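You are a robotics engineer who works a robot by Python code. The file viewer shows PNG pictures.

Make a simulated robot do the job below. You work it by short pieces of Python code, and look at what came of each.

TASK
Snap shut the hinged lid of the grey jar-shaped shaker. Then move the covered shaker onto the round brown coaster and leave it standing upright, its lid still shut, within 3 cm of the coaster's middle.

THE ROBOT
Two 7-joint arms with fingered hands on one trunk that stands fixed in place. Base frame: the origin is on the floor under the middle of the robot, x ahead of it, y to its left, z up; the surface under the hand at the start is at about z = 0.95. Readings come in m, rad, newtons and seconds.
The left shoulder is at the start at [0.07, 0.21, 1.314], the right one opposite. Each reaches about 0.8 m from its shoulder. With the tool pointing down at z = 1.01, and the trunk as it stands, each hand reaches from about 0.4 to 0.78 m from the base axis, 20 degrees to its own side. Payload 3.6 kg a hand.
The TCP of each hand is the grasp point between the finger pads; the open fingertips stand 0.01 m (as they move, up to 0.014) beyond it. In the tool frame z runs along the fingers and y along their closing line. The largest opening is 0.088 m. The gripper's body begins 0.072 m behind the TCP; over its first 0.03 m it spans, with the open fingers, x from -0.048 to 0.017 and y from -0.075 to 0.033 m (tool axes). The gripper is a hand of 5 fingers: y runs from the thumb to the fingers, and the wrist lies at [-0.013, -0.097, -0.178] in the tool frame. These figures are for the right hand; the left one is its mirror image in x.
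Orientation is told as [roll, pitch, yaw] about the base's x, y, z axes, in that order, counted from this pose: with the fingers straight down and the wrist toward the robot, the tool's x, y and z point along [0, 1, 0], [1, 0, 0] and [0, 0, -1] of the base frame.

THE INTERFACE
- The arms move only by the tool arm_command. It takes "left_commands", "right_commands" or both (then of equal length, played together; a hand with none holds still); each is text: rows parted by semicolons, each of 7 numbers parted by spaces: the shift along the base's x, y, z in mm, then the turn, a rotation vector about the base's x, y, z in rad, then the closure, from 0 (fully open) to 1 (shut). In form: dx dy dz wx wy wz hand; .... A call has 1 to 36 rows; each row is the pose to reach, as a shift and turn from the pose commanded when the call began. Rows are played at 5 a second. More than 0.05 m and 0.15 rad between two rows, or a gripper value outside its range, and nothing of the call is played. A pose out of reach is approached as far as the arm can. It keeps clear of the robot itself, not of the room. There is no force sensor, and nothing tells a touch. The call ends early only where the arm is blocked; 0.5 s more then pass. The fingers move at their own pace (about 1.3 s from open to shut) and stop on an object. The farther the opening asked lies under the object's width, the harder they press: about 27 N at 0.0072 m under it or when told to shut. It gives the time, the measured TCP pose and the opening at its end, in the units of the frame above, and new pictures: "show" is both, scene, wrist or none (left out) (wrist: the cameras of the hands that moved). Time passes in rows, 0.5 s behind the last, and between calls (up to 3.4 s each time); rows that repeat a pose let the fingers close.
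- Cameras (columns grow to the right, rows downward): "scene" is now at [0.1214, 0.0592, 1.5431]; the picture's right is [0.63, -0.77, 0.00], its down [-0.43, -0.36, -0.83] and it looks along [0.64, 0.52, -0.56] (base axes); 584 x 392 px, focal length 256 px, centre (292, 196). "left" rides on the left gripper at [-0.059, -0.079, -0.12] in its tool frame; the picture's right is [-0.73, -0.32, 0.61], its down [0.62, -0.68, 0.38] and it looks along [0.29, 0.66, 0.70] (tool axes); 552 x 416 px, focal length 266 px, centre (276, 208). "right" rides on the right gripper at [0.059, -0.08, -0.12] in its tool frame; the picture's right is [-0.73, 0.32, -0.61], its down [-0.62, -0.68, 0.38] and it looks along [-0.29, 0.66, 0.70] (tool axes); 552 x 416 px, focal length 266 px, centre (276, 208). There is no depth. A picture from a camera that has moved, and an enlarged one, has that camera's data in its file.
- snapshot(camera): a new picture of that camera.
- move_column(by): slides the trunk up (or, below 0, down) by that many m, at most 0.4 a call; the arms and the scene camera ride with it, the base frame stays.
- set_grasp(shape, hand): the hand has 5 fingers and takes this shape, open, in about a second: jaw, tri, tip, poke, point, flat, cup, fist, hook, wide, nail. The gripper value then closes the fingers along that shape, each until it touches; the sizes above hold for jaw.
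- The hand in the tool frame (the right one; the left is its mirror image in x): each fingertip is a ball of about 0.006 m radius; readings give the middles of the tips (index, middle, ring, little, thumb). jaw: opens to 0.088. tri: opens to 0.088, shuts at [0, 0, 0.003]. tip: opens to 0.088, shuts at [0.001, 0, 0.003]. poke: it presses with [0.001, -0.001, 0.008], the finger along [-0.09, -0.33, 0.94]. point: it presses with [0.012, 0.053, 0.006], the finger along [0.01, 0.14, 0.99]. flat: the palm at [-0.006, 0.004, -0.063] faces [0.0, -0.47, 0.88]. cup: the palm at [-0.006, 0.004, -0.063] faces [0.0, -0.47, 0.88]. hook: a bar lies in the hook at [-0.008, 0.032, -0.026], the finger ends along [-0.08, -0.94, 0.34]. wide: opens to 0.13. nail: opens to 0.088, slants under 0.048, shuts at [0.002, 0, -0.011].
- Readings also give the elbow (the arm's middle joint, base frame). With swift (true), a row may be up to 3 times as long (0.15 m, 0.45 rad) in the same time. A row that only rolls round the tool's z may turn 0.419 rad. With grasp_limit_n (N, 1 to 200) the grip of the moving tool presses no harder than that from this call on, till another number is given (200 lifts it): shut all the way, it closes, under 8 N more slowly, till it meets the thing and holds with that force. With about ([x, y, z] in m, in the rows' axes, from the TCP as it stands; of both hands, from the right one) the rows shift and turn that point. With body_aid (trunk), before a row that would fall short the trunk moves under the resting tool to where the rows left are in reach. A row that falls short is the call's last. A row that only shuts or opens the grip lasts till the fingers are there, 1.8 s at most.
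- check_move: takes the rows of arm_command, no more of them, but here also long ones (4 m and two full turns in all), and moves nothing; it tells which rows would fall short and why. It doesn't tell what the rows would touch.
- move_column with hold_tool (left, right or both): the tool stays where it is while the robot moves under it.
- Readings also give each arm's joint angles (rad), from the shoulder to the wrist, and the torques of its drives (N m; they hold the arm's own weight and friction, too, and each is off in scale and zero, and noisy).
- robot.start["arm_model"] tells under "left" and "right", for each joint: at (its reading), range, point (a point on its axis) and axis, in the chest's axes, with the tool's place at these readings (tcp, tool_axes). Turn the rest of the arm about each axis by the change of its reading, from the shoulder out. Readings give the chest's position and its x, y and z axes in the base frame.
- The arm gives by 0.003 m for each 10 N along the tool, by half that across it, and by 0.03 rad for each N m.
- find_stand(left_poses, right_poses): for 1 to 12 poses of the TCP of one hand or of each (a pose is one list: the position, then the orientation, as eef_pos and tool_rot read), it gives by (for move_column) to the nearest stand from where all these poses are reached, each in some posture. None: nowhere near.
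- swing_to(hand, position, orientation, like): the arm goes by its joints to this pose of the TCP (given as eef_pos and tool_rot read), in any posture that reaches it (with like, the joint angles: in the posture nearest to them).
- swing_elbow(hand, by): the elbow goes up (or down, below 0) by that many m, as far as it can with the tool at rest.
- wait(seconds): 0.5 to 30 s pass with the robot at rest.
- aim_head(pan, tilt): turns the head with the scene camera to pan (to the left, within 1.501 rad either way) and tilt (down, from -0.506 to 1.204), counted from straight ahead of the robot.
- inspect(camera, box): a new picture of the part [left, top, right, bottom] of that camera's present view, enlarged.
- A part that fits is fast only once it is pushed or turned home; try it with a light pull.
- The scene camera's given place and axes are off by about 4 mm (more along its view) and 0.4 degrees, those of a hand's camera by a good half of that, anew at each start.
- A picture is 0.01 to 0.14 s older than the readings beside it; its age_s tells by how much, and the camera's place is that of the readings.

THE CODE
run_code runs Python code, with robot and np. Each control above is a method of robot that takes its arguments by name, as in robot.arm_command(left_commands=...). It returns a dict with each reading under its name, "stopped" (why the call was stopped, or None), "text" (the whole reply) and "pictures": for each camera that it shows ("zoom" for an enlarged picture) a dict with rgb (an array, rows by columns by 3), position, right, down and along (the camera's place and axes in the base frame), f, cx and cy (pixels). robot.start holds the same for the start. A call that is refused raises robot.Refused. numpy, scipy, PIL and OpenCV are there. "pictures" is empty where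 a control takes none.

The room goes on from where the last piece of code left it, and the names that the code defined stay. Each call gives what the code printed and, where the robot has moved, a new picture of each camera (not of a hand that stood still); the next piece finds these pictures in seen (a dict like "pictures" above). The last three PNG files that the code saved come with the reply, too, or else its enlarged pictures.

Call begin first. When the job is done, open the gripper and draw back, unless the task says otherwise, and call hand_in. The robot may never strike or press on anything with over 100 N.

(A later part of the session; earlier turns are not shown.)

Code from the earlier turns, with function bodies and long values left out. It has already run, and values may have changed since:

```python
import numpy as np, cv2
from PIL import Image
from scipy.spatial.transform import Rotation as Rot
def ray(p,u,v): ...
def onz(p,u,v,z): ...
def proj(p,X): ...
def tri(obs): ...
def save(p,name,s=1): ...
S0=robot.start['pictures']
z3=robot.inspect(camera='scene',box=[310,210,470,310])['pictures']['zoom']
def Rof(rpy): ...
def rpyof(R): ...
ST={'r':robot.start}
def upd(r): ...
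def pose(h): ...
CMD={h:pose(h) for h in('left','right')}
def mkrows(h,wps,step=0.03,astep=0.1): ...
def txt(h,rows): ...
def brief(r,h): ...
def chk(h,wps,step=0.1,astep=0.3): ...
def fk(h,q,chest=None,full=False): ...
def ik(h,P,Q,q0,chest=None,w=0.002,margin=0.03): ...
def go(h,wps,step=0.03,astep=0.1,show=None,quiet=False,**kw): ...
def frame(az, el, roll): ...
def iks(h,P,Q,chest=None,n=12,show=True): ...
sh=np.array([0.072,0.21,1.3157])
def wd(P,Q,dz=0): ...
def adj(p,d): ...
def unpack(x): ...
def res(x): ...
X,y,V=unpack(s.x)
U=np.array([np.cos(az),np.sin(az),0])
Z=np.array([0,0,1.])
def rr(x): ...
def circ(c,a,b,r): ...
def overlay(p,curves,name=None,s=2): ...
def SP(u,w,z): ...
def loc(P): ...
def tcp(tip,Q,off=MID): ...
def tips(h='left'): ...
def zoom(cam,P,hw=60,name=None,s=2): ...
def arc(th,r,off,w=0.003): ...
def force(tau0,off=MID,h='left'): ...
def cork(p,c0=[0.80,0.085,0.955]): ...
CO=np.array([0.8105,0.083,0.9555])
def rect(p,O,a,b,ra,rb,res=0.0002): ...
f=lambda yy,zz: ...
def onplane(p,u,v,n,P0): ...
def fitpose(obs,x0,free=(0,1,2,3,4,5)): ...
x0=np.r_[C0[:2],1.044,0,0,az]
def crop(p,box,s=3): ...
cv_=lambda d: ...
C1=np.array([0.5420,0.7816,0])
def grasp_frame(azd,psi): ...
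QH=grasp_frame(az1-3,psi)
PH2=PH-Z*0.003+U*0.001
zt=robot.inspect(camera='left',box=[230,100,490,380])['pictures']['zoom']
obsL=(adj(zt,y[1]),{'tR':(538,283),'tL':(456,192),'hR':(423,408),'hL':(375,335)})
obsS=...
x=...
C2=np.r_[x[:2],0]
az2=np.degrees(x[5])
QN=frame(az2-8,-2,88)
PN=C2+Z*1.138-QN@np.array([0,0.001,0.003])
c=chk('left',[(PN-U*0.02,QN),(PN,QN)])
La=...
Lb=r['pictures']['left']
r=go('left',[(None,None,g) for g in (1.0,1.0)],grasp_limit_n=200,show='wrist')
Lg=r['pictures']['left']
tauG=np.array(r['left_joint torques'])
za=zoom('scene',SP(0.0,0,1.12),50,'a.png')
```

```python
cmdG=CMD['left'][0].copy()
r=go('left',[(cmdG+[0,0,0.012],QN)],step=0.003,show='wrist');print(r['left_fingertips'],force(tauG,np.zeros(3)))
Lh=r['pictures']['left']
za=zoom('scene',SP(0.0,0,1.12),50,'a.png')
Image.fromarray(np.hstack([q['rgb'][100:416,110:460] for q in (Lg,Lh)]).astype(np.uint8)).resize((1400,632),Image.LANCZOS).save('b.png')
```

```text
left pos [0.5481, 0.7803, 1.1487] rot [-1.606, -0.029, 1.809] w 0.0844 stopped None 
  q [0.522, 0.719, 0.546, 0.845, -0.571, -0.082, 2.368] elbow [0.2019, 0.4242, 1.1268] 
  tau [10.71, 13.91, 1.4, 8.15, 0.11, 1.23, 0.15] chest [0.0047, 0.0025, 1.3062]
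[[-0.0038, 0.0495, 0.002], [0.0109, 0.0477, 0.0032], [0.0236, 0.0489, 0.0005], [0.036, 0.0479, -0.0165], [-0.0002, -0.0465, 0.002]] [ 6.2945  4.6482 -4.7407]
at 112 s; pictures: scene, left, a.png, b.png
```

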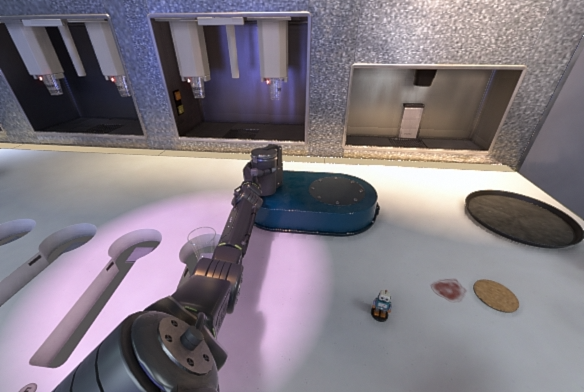

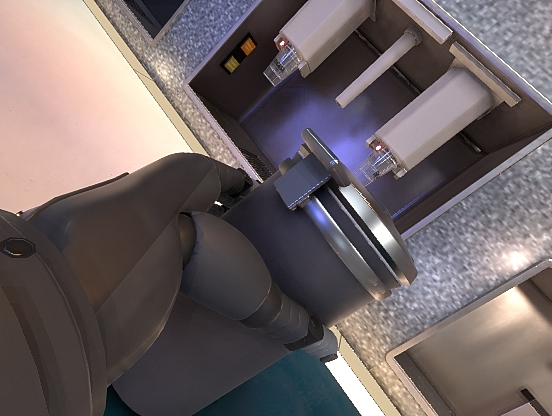

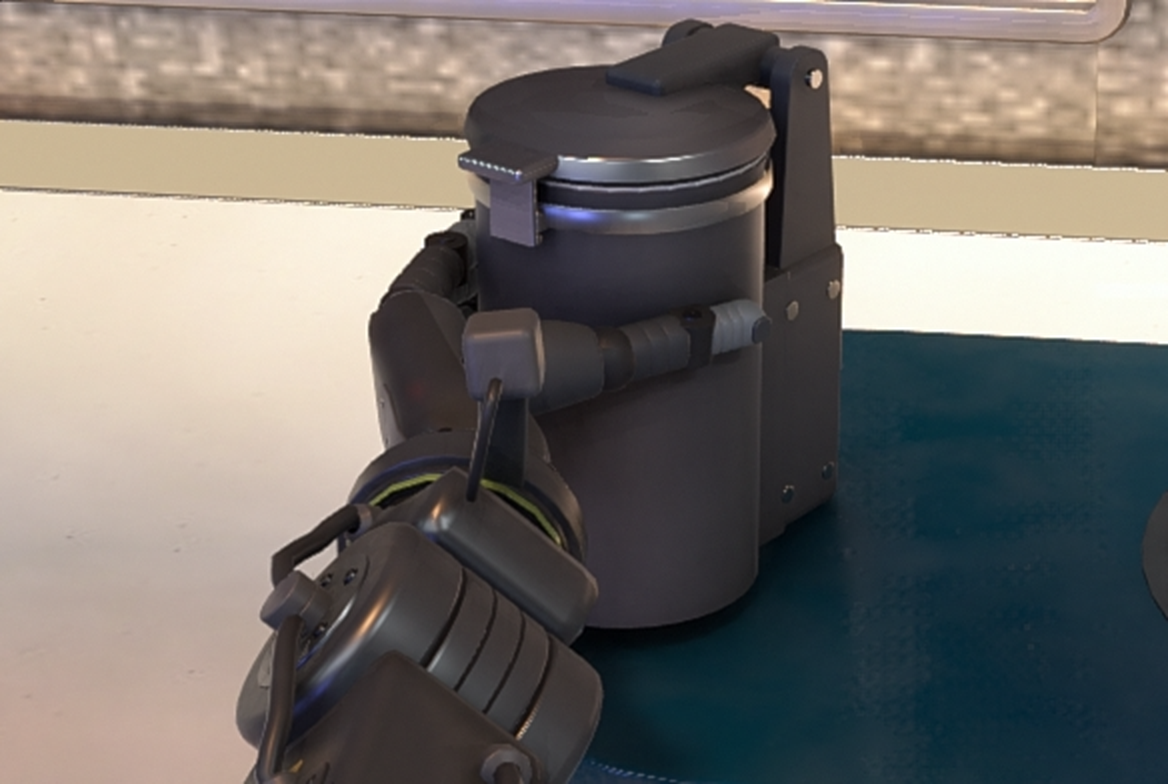

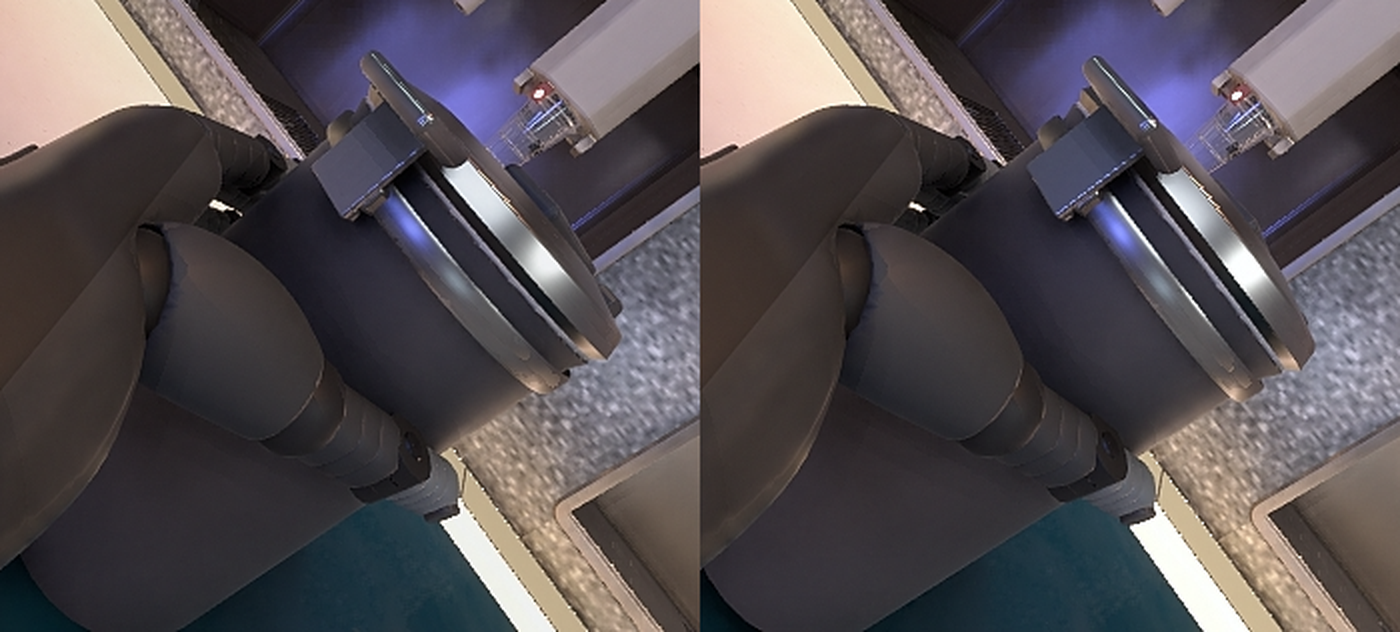

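```python
x,e=fitpose([(adj(za,y[0]),{'pin':(815,77),'r1':(792,310),'r2':(834,290),'r3':(788,493),'r4':(828,471),'tR':(519,175),'tL':(459,160),'hR':(533,247),'hL':(491,236)})],x0)
print(loc(x[:3]),np.degrees(x[3:]),e,'rear z',(x[:3]+Rot.from_euler('xyz',x[3:]).apply([0.08,0,0]))[2])
r=go('left',[(cmdG+[0,0,0.022],QN)],step=0.003,show='wrist');print(r['left_fingertips'],force(tauG,np.zeros(3)))
Li=r['pictures']['left']
za=zoom('scene',SP(0.0,0,1.13),50,'a.png')
Image.fromarray(np.hstack([q['rgb'][100:416,110:460] for q in (Lh,Li)]).astype(np.uint8)).resize((1400,632),Image.LANCZOS).save('b.png')
```

```text
[ 0.0116 -0.0022  1.051 ] [-0.0127  5.1403 20.1314] 0.4776660551559093 rear z 1.0438529085224606
left pos [0.5478, 0.7774, 1.1611] rot [-1.606, -0.029, 1.809] w 0.0852 stopped None 
  q [0.485, 0.749, 0.497, 0.902, -0.51, -0.14, 2.382] elbow [0.1898, 0.4287, 1.1268] 
  tau [10.28, 14.32, 1.95, 7.94, 0.03, 1.15, 0.16] chest [0.0048, 0.0025, 1.3063]
[[-0.0045, 0.0483, 0.0017], [0.0098, 0.0484, 0.0028], [0.0236, 0.0489, 0.0005], [0.0373, 0.047, -0.016], [0.001, -0.0471, 0.0023]] [ 9.3951  6.2209 -4.7154]
at 114 s; pictures: scene, left, a.png, b.png
```

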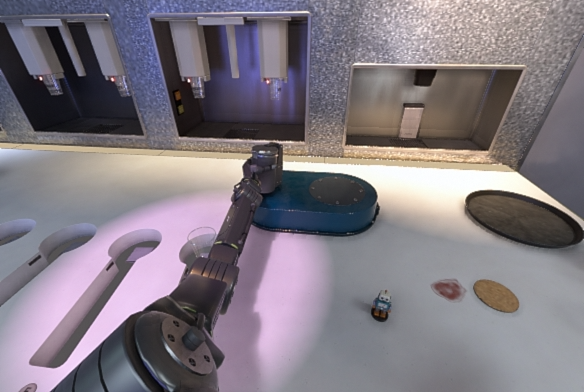

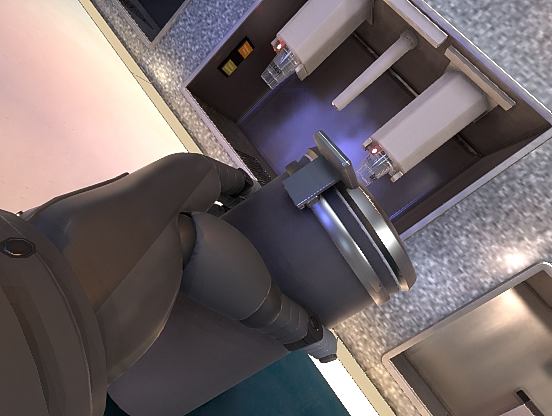

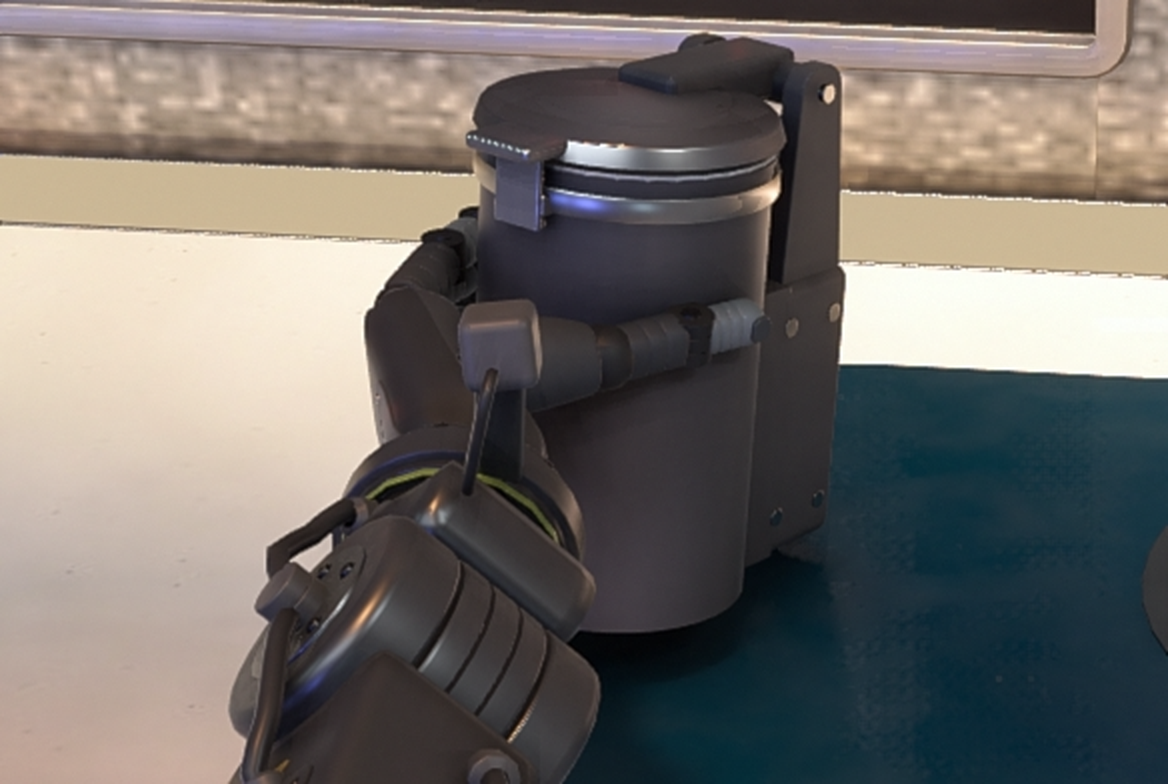

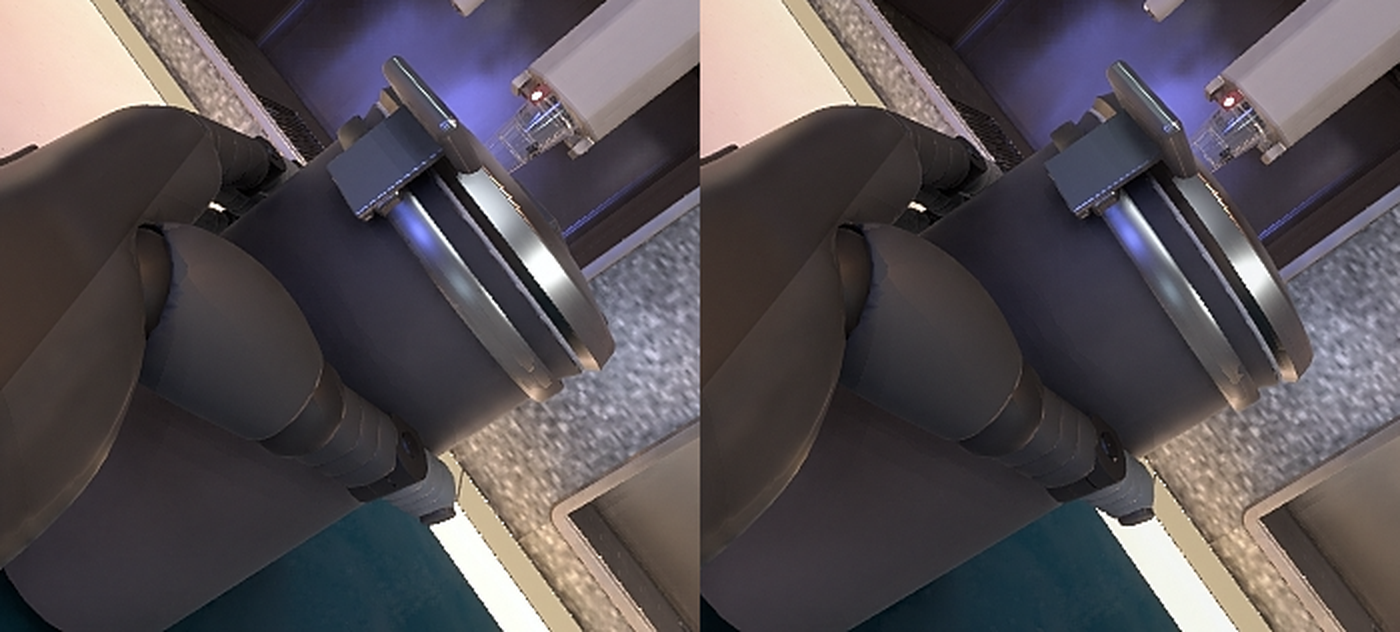

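```python
def rep(x,e):
    R=Rot.from_euler('xyz',x[3:]).as_matrix();P_,Q_=pose('left')
    print('base',x[:3],'rpy',np.degrees(x[3:]),'e %.2f'%e,'rear z %.4f'%(x[:3]+R@[0.08,0,0])[2],'| axis in tool',Q_.T@R[:,2],'base in tool',Q_.T@(x[:3]-P_),'grip-level centre',Q_.T@(x[:3]+R@[0,0,0.095]-P_))
x,e=fitpose([(adj(za,y[0]),{'pin':(828,93),'r1':(792,327),'r2':(834,312),'r3':(776,516),'r4':(818,498),'tR':(528,153),'tL':(467,139),'hR':(537,231),'hL':(496,220)})],x0);rep(x,e)
upd(robot.wait(seconds=6))
Lj=robot.snapshot(camera='left')['pictures']['left']
za=zoom('scene',SP(0.0,0,1.13),50,'a.png')
Image.fromarray(np.hstack([q['rgb'][100:416,110:460] for q in (Li,Lj)]).astype(np.uint8)).resize((1400,632),Image.LANCZOS).save('b.png')
print(ST['r']['left_fingertips'],ST['r']['left_joint torques'])
```

```text
base [0.5397 0.7822 1.0633] rpy [ 0.7408  9.5074 19.2703] e 0.48 rear z 1.0501 | axis in tool [-0.9792  0.0319  0.2002] base in tool [ 0.0977  0.0037 -0.0102] grip-level centre [0.0047 0.0067 0.0089]
[[-0.0035, 0.0485, 0.0018], [0.0097, 0.047, 0.0043], [0.0241, 0.0482, -0.0001], [0.0366, 0.046, -0.0152], [-0.0002, -0.0471, 0.0023]] [10.76, 13.96, 2.48, 7.89, -0.01, 1.24, 0.1]
at 120 s; pictures: scene, a.png, b.png
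```

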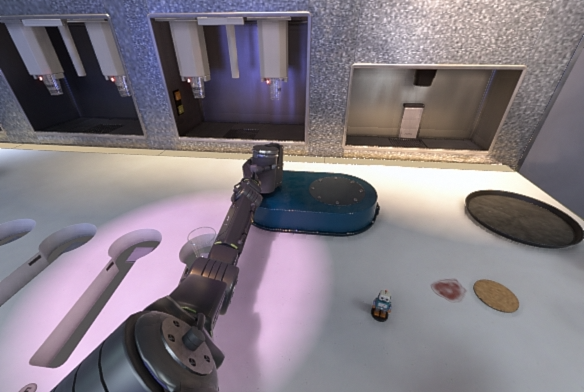

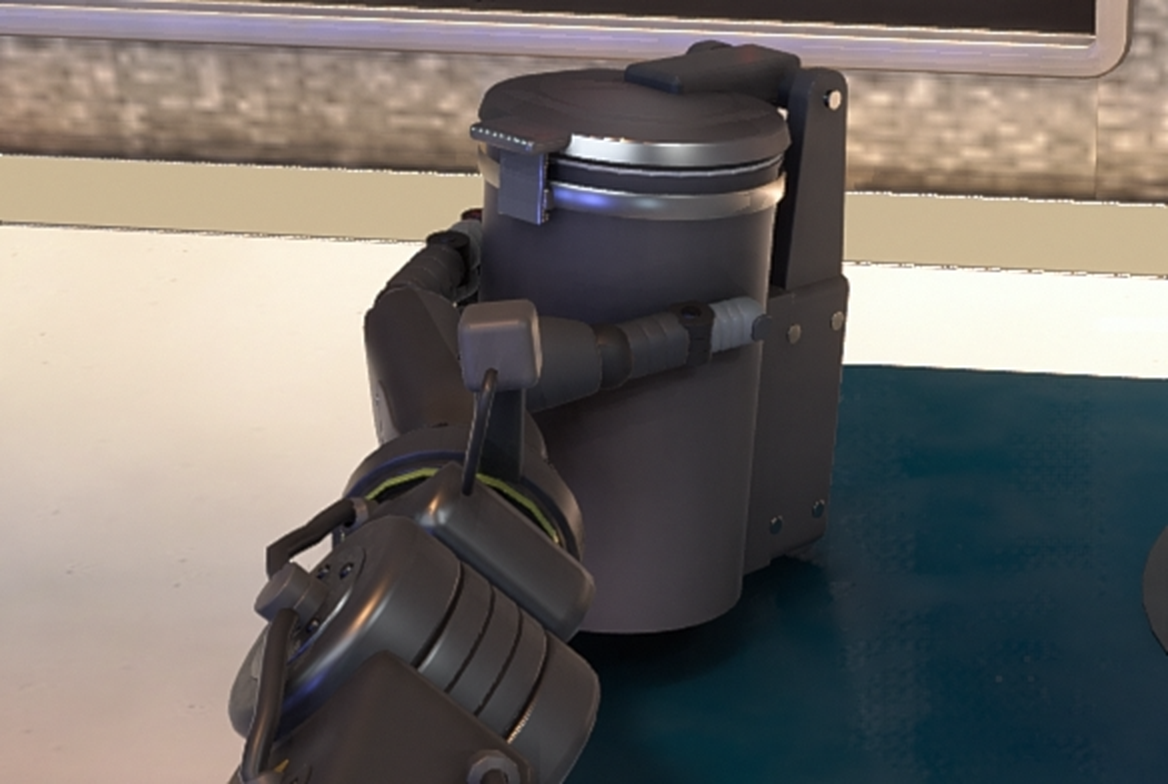

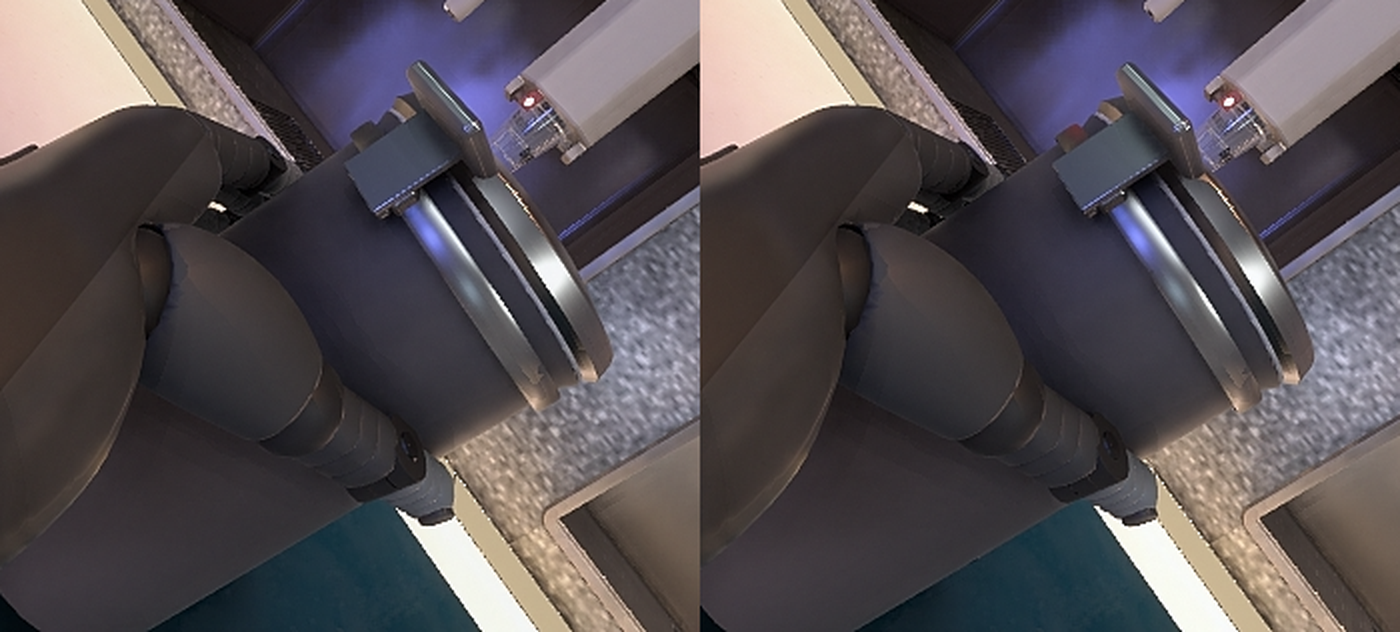

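```python
x,e=fitpose([(adj(za,y[0]),{'pin':(834,99),'r1':(795,334),'r2':(837,321),'r3':(776,525),'r4':(818,509),'tR':(533,144),'tL':(471,130),'hR':(541,223),'hL':(500,213)})],x0);rep(x,e)
r=go('left',[(cmdG+[0,0,0.026],QN)],step=0.002,quiet=True)
seq=[]
for i in range(3):
    seq.append(robot.snapshot(camera='left')['pictures']['left']);print(ST['r']['clock'])
    if i<2: upd(robot.wait(seconds=4))
za=zoom('scene',SP(0.0,0,1.13),50,'a.png')
Image.fromarray(np.hstack([q['rgb'][110:380,200:440] for q in seq]).astype(np.uint8)).resize((1440,540),Image.LANCZOS).save('b.png')
print(ST['r']['left_fingertips'],ST['r']['left_joint torques'])
```

```text
base [0.5364 0.7781 1.0646] rpy [ 0.1374 11.6355 18.7486] e 0.47 rear z 1.0485 | axis in tool [-0.9709  0.0439  0.2354] base in tool [ 0.0957  0.0005 -0.0142] grip-level centre [0.0034 0.0046 0.0081]
120.3
124.3
128.3
[[-0.0049, 0.0473, 0.0014], [0.0104, 0.0459, 0.0042], [0.0239, 0.0469, 0.0009], [0.0363, 0.0454, -0.0148], [0.0004, -0.0484, 0.0024]] [11.12, 13.98, 2.14, 7.88, -0.01, 1.21, 0.13]
at 128 s; pictures: scene, left, a.png, b.png
```

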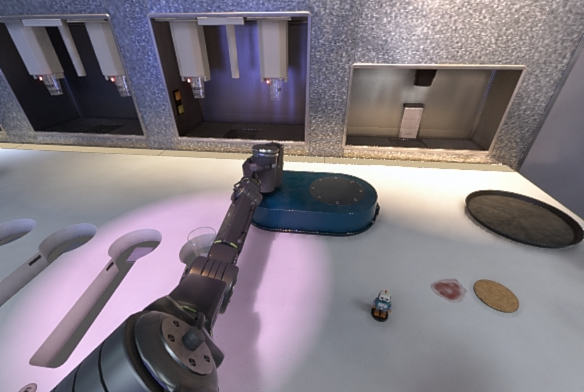

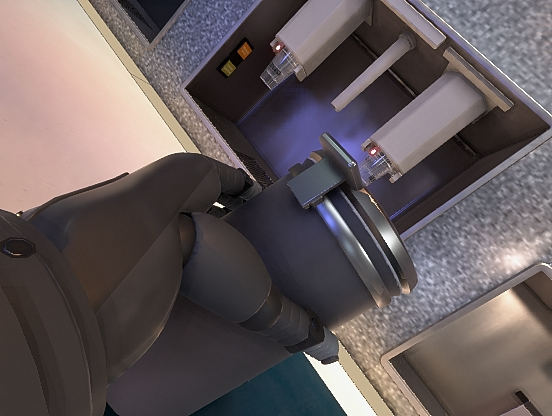

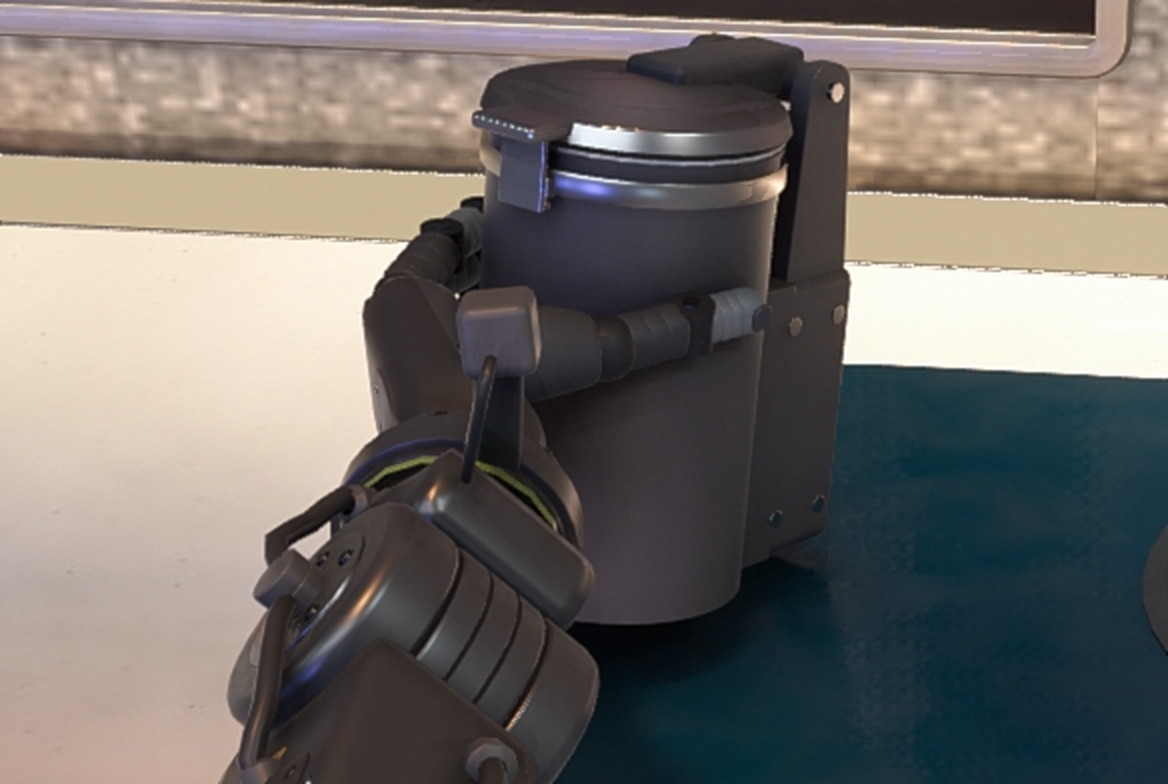

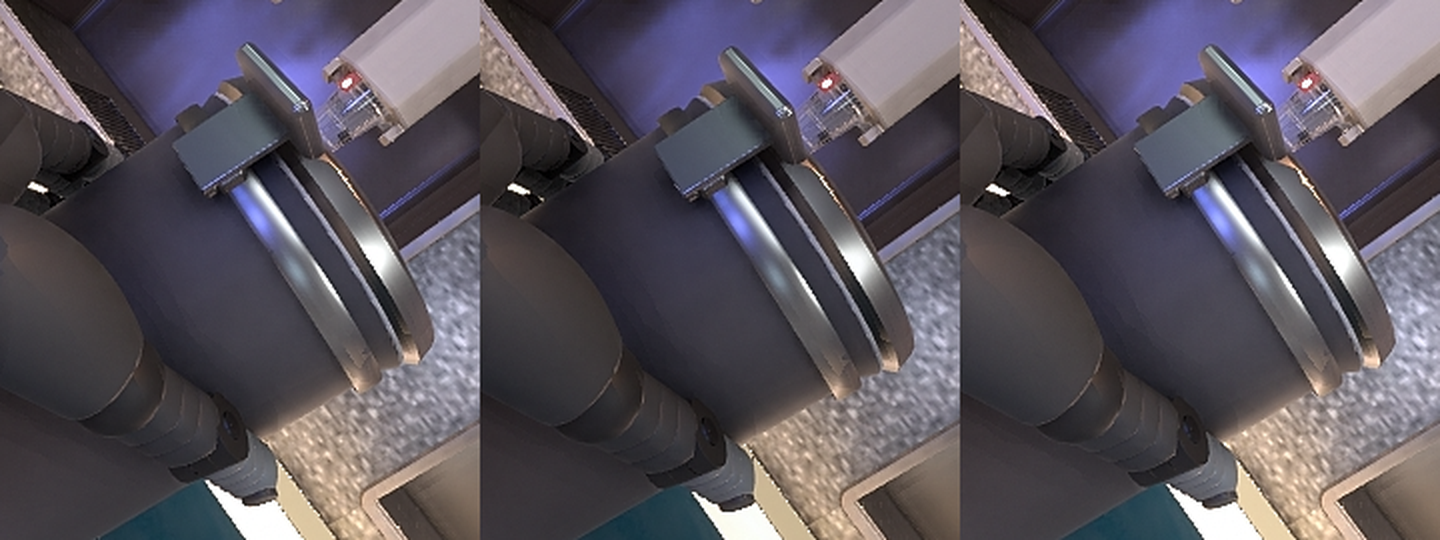

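```python
QC=frame(az2-8,-9,88)
P1=cmdG+[0,0,0.026]-U*0.005
r=go('left',[(P1,QC)],step=0.003,astep=0.025,quiet=True,show='wrist');s1=r['pictures']['left']
dv=np.array([0.6,-0.8,0])*0.025
r=go('left',[(P1+Z*0.012,QC),(P1+Z*0.012+dv,QC),(P1+Z*0.012,QC),(P1,QC)],step=0.0126,show='wrist');s2=r['pictures']['left']
za=zoom('scene',SP(0.0,0,1.13),50,'a.png')
Image.fromarray(np.hstack([q['rgb'][110:380,200:440] for q in (seq[-1],s1,s2)]).astype(np.uint8)).resize((1440,540),Image.LANCZOS).save('b.png')
print(r['left_fingertips'])
```

```text
left pos [0.5443, 0.777, 1.166] rot [-1.73, -0.026, 1.807] w 0.079 stopped None 
  q [0.574, 0.646, 0.707, 0.848, -0.606, 0.044, 2.288] elbow [0.2163, 0.4114, 1.1205] 
  tau [11.0, 13.04, 0.32, 8.61, 0.31, 1.39, 0.17] chest [0.0045, 0.0028, 1.305]
[[-0.0049, 0.0473, 0.0014], [0.0104, 0.0459, 0.0042], [0.0239, 0.0469, 0.0009], [0.0363, 0.0454, -0.0148], [0.0012, -0.0483, 0.0014]]
at 131 s; pictures: scene, left, a.png, b.png
```

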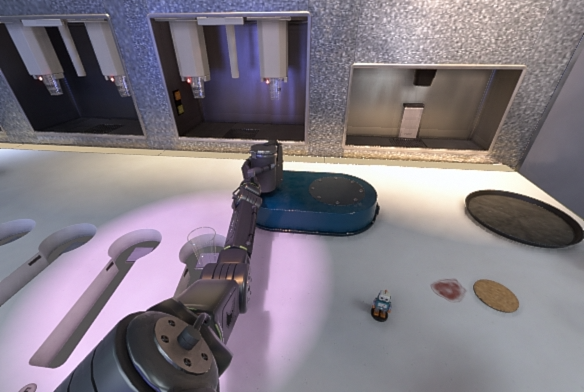

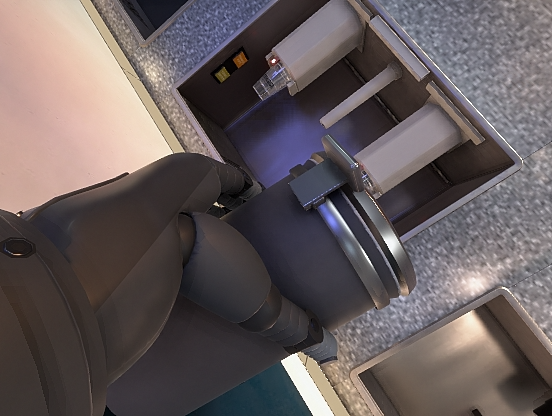

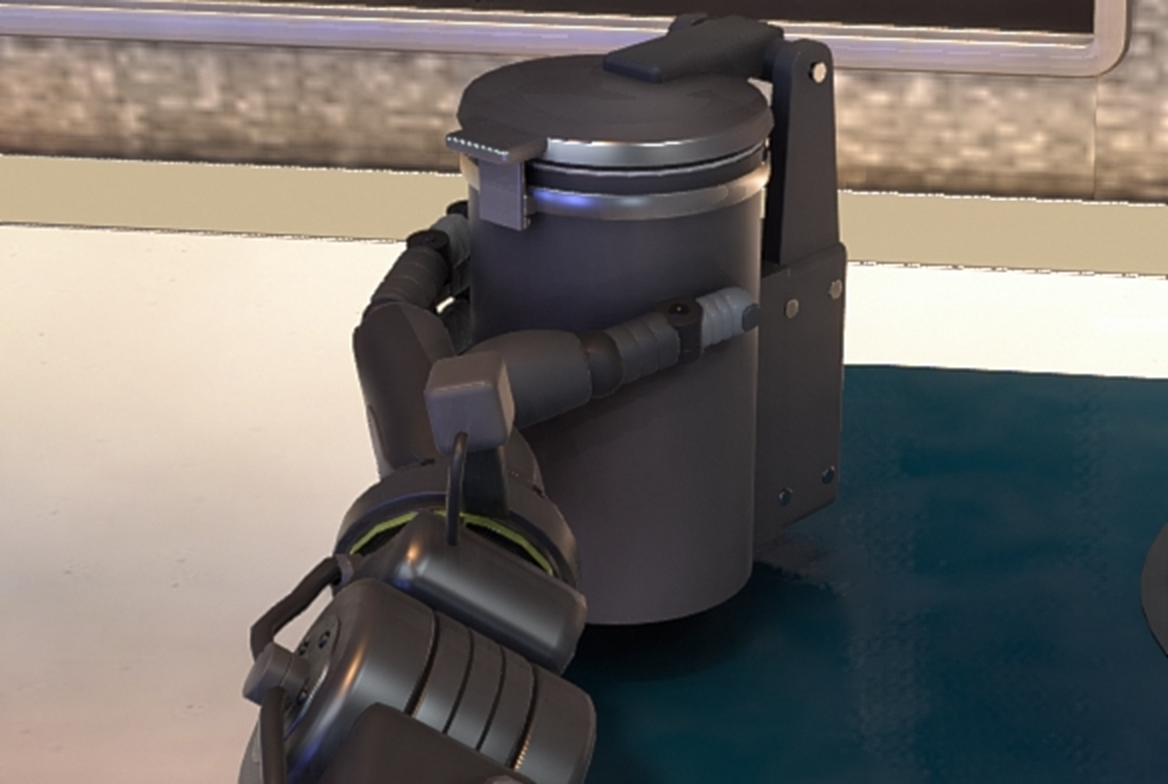

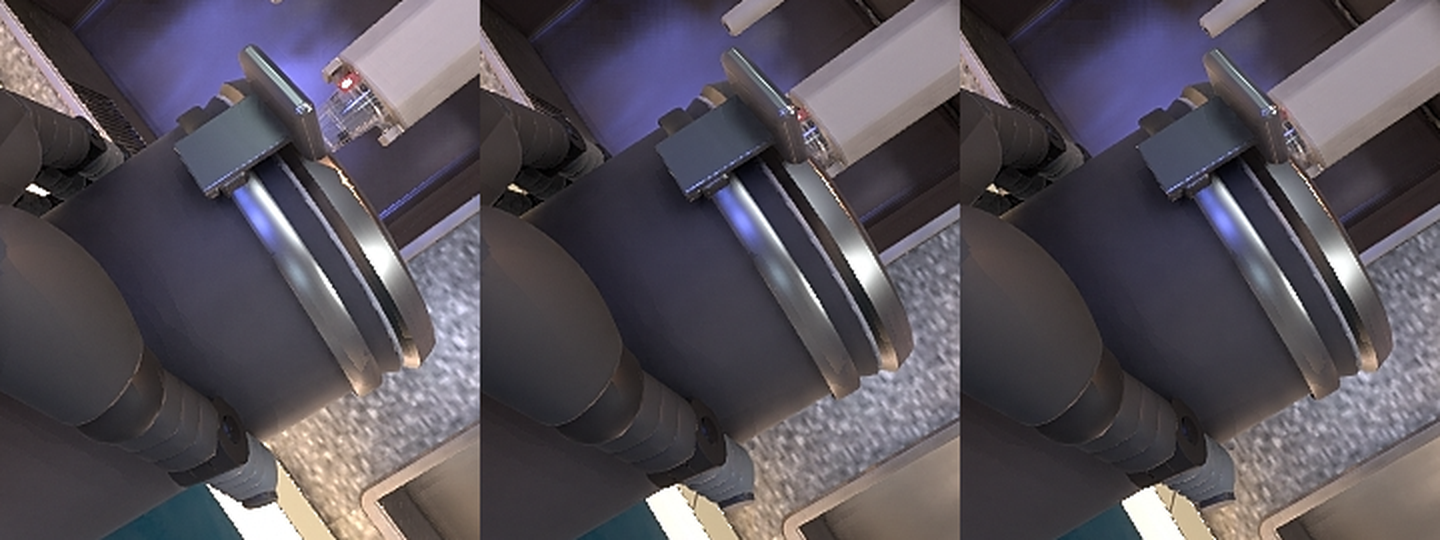

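```python
x,e=fitpose([(adj(za,y[0]),{'pin':(819,71),'r1':(792,308),'r2':(836,289),'r3':(785,496),'r4':(828,475),'tR':(507,155),'tL':(447,140),'hR':(521,229),'hL':(481,219)})],x0);rep(x,e)
P_,Q_=pose('left');Rs=Rot.from_euler('xyz',x[3:]).as_matrix();Rin=Q_.T@Rs;bin_=Q_.T@(x[:3]-P_)
azP=-36
QP=frame(azP,-7,88);Rp=QP@Rin;print('shaker rpy at place',np.degrees(Rot.from_matrix(Rp).as_euler('xyz')))
Up=Rp[:,0]*[1,1,0];Up/=np.linalg.norm(Up)
PP=CO-Up*0.005+Z*0.004-QP@bin_;print('PP',PP)
PA=np.r_[PP[:2],1.185]
def arcpath(Pa,Pb,aza,azb,ela,elb,n):
    ra=Pa[:2]-sh[:2];rb=Pb[:2]-sh[:2];ba,bb=np.arctan2(ra[1],ra[0]),np.arctan2(rb[1],rb[0]);out=[]
    for i in range(1,n+1):
        t=i/n;t=t-np.sin(2*np.pi*t)/(2*np.pi)*0.9
        b=ba+(bb-ba)*t;rad=np.linalg.norm(ra)*(1-t)+np.linalg.norm(rb)*t-0.02*np.sin(np.pi*t)
        out.append((np.r_[sh[:2]+rad*np.array([np.cos(b),np.sin(b)]),Pa[2]+(Pb[2]-Pa[2])*t],frame(aza+(azb-aza)*t,ela+(elb-ela)*t,88)))
    return out
PS=np.r_[P1[:2],1.185]
path=arcpath(PS,PA,az2-8,azP,-9,-9,33)
print(max(np.linalg.norm(a[0]-b[0]) for a,b in zip(path,path[1:])))
q=np.array(ST['r']['left_joint angles'])
for P,Q in path[3::4]:
    q,ep,er=ik('left',P,Q,q);pts=fk('left',q,full=True)[2];print(P,q.round(2),round(ep,4),'elbow',pts[3].round(3),'wrist',pts[5].round(3))
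ch=np.array(ST['r']['chest position'])-[0,0,0.06]
for P in (PA-Z*0.06,PP):
    q,ep,er=ik('left',P,QP,q,ch);pts=fk('left',q,ch,full=True)[2];print(P,q.round(2),round(ep,4),'elbow',pts[3].round(3),'wrist',pts[5].round(3))
c=chk('left',[(PS,QC)]+path)
print('toy top',tri([(z3,148/1.5,326/1.5),(S0['left'],479,146),(S0['right'],50,176)]))
```

```text
base [0.5426 0.7804 1.0676] rpy [-0.0509  6.0493 17.8684] e 0.48 rear z 1.0591 | axis in tool [-0.9646  0.0347  0.2612] base in tool [ 0.0971  0.0011 -0.0165] grip-level centre [0.0055 0.0044 0.0083]
shaker rpy at place [  0.6107   8.1215 -31.2754]
PP [0.8072 0.0793 1.0578]
0.04373029683163024
[0.5566 0.7647 1.185 ] [ 0.57  0.66  0.63  0.9  -0.57 -0.02  2.31] 0.0 elbow [0.218 0.412 1.122] wrist [0.408 0.634 1.141]
[0.597  0.7209 1.185 ] [ 0.61  0.59  0.56  0.94 -0.58 -0.05  2.3 ] 0.0 elbow [0.233 0.395 1.117] wrist [0.44  0.6   1.141]
[0.6678 0.6243 1.185 ] [ 0.66  0.45  0.45  1.   -0.6  -0.09  2.28] 0.0 elbow [0.259 0.357 1.108] wrist [0.496 0.526 1.141]
[0.7425 0.4782 1.185 ] [ 0.73  0.25  0.34  1.04 -0.66 -0.1   2.24] 0.0 elbow [0.29  0.295 1.104] wrist [0.555 0.413 1.141]
[0.792  0.3154 1.185 ] [ 0.81 -0.    0.3   0.99 -0.76 -0.06  2.17] 0.0 elbow [0.313 0.219 1.112] wrist [0.596 0.287 1.141]
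[0.8091 0.1819 1.185 ] [ 0.84 -0.11  0.11  0.91 -1.51 -0.12  2.97] 0.0004 elbow [0.319 0.181 1.122] wrist [0.61  0.184 1.142]
[0.8091 0.1067 1.185 ] [ 0.86 -0.21  0.1   0.88 -1.57 -0.11  2.97] 0.0021 elbow [0.318 0.15  1.129] wrist [0.609 0.126 1.146]
[0.8075 0.0818 1.185 ] [ 0.86 -0.24  0.08  0.86 -1.57 -0.12  2.97] 0.0027 elbow [0.318 0.141 1.132] wrist [0.608 0.107 1.147]
[0.8072 0.0793 1.125 ] [ 0.87 -0.24  0.07  0.84 -1.58 -0.13  2.97] 0.0001 elbow [0.319 0.141 1.074] wrist [0.609 0.104 1.088]
[0.8072 0.0793 1.0578] [ 0.81 -0.22  0.06  0.82 -1.57 -0.11  2.97] 0.0114 elbow [0.308 0.146 1.058] wrist [0.599 0.11  1.045]
every row is in reach
left fingertips at the last pose, as now bent (base frame): [[0.835, 0.117, 1.192], [0.838, 0.114, 1.177], [0.838, 0.115, 1.164], [0.826, 0.122, 1.148], [0.78, 0.039, 1.184]]
toy top (array([0.5217, 0.2423, 1.0428]), [0.0015627880581178693, 0.0012048867272695303, 0.001484198202395733])
at 131 s; pictures: scene
```

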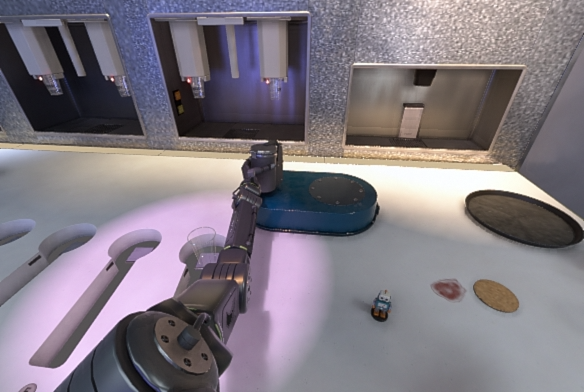

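```python
def plan(azP,dz,el=-7,verbose=True):
    QP=frame(azP,el,88);Rp=QP@Rin;Up=Rp[:,0]*[1,1,0];Up/=np.linalg.norm(Up)
    PP=CO-Up*0.005+Z*0.004-QP@bin_;PA=np.r_[PP[:2],1.185]
    path=arcpath(PS,PA,az2-8,azP,-9,-9,33)
    q=np.array(ST['r']['left_joint angles']);qs=[]
    for P,Q in path[2::3]:
        q,ep,er=ik('left',P,Q,q,w=0.001);qs.append(q)
    print(azP,dz,'q5,q6,q7 along',np.array(qs)[::2,4:].round(2).tolist())
    ch=np.array(ST['r']['chest position'])-[0,0,dz]
    for zz in np.linspace(PA[2]-dz,PP[2]-0.005,4):
        q,ep,er=ik('left',np.r_[PP[:2],zz],QP,q,ch,w=0.001);pts=fk('left',q,ch,full=True)[2];print('  ',round(zz,3),q.round(2),round(ep,4),'elbow',pts[3].round(3),'wrist',pts[5].round(3))
    return QP,PP,PA,Up,path
for a_ in (-44,-48,-52): plan(a_,0.06)
```

```text
-44 0.06 q5,q6,q7 along [[-0.57, -0.02, 2.32], [-0.56, -0.05, 2.32], [-0.55, -0.1, 2.31], [-0.59, -0.06, 2.27], [-0.64, 0.0, 2.21], [-0.66, 0.03, 2.19]]
   1.125 [ 0.88 -0.12 -0.08  0.84 -0.62 -0.04  2.22] 0.0 elbow [0.325 0.173 1.072] wrist [0.614 0.132 1.087]
   1.101 [ 0.88 -0.17  0.05  0.76 -0.66  0.06  2.14] 0.0 elbow [0.323 0.161 1.073] wrist [0.614 0.132 1.063]
   1.077 [ 0.89 -0.2   0.18  0.66 -0.67  0.17  2.02] 0.0 elbow [0.325 0.154 1.078] wrist [0.614 0.132 1.039]
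   1.053 [ 0.94 -0.21  0.31  0.5  -0.64  0.29  1.88] 0.0 elbow [0.332 0.155 1.088] wrist [0.614 0.132 1.015]
-48 0.06 q5,q6,q7 along [[-0.57, -0.02, 2.32], [-0.55, -0.05, 2.33], [-0.5, -0.09, 2.34], [-0.5, -0.05, 2.32], [-0.53, 0.02, 2.29], [-0.54, 0.04, 2.28]]
   1.125 [ 0.9  -0.02 -0.26  0.82 -0.5  -0.02  2.31] 0.0 elbow [0.331 0.198 1.077] wrist [0.618 0.145 1.087]
   1.101 [ 0.89 -0.07 -0.14  0.74 -0.54  0.07  2.23] 0.0 elbow [0.329 0.186 1.075] wrist [0.618 0.145 1.063]
   1.077 [ 0.9  -0.11 -0.02  0.63 -0.55  0.18  2.12] 0.0 elbow [0.33  0.176 1.079] wrist [0.618 0.145 1.039]
   1.053 [ 0.95 -0.14  0.1   0.46 -0.53  0.3   1.98] 0.0 elbow [0.337 0.172 1.091] wrist [0.618 0.145 1.015]
-52 0.06 q5,q6,q7 along [[-0.57, -0.02, 2.32], [-0.53, -0.05, 2.34], [-0.47, -0.07, 2.37], [-0.44, -0.02, 2.37], [-0.45, 0.06, 2.37], [-0.45, 0.08, 2.36]]
   1.125 [ 0.94  0.06 -0.4   0.78 -0.42  0.03  2.4 ] 0.0 elbow [0.336 0.218 1.086] wrist [0.623 0.159 1.087]
   1.101 [ 0.93  0.01 -0.3   0.7  -0.45  0.12  2.32] 0.0 elbow [0.335 0.205 1.083] wrist [0.623 0.159 1.063]
   1.077 [ 0.94 -0.04 -0.19  0.58 -0.46  0.22  2.21] 0.0 elbow [0.336 0.194 1.087] wrist [0.623 0.159 1.039]
   1.053 [ 1.   -0.07 -0.08  0.36 -0.42  0.36  2.06] 0.0 elbow [0.345 0.186 1.104] wrist [0.623 0.159 1.015]
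at 131 s; pictures: none, as the robot has not moved
```

```python
QP,PP,PA,Up,path=plan(-43,0.07)
azP=-43
c=chk('left',[(PS,QC)]+path)
if 'every row' in c['text']:
    rows=[(P1+(PS-P1)*t,QC) for t in (0.25,0.6,0.9)]+path
    r=go('left',rows,step=0.049,astep=0.14,show='wrist');s3=r['pictures']['left'];print(r['left_fingertips'])
    upd(robot.aim_head(pan=0.05,tilt=0.6))
    za=zoom('scene',PA-Z*0.07,70,'a.png');zr=zoom('right',PA-Z*0.08,140,'c.png')
    Image.fromarray(np.hstack([q['rgb'][110:380,200:440] for q in (s2,s3)]).astype(np.uint8)).resize((960,540),Image.LANCZOS).save('b.png')
```

```text
-43 0.07 q5,q6,q7 along [[-0.57, -0.02, 2.32], [-0.56, -0.05, 2.32], [-0.56, -0.1, 2.3], [-0.61, -0.06, 2.25], [-0.67, 0.0, 2.19], [-0.69, 0.03, 2.17]]
   1.115 [ 0.87 -0.14 -0.03  0.84 -0.65 -0.04  2.19] 0.0 elbow [0.324 0.166 1.062] wrist [0.613 0.128 1.077]
   1.094 [ 0.87 -0.19  0.08  0.78 -0.69  0.05  2.12] 0.0 elbow [0.322 0.156 1.063] wrist [0.613 0.128 1.057]
   1.074 [ 0.89 -0.22  0.2   0.69 -0.7   0.14  2.03] 0.0 elbow [0.323 0.15  1.067] wrist [0.613 0.128 1.036]
   1.053 [ 0.92 -0.24  0.31  0.58 -0.69  0.24  1.92] 0.0 elbow [0.327 0.148 1.073] wrist [0.613 0.128 1.015]
every row is in reach
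left fingertips at the last pose, as now bent (base frame): [[0.839, 0.114, 1.192], [0.842, 0.11, 1.177], [0.841, 0.111, 1.164], [0.831, 0.12, 1.148], [0.775, 0.043, 1.184]]
left pos [0.8062, 0.0792, 1.1854] rot [-1.727, -0.032, 0.827] w 0.0791 stopped None 
  q [0.859, -0.171, 0.024, 0.857, -0.6, 0.002, 2.108] elbow [0.315, 0.16, 1.1297] 
  tau [18.51, -2.63, -1.19, 8.44, 0.28, 1.61, 0.17] chest [0.0057, -0.0006, 1.3055]
[[-0.004, 0.0464, 0.0019], [0.0103, 0.0454, 0.0043], [0.0245, 0.0449, 0.0009], [0.0363, 0.0454, -0.0148], [0.0004, -0.0484, 0.0019]]
at 142 s; pictures: scene, left, a.png, c.png, b.png
```

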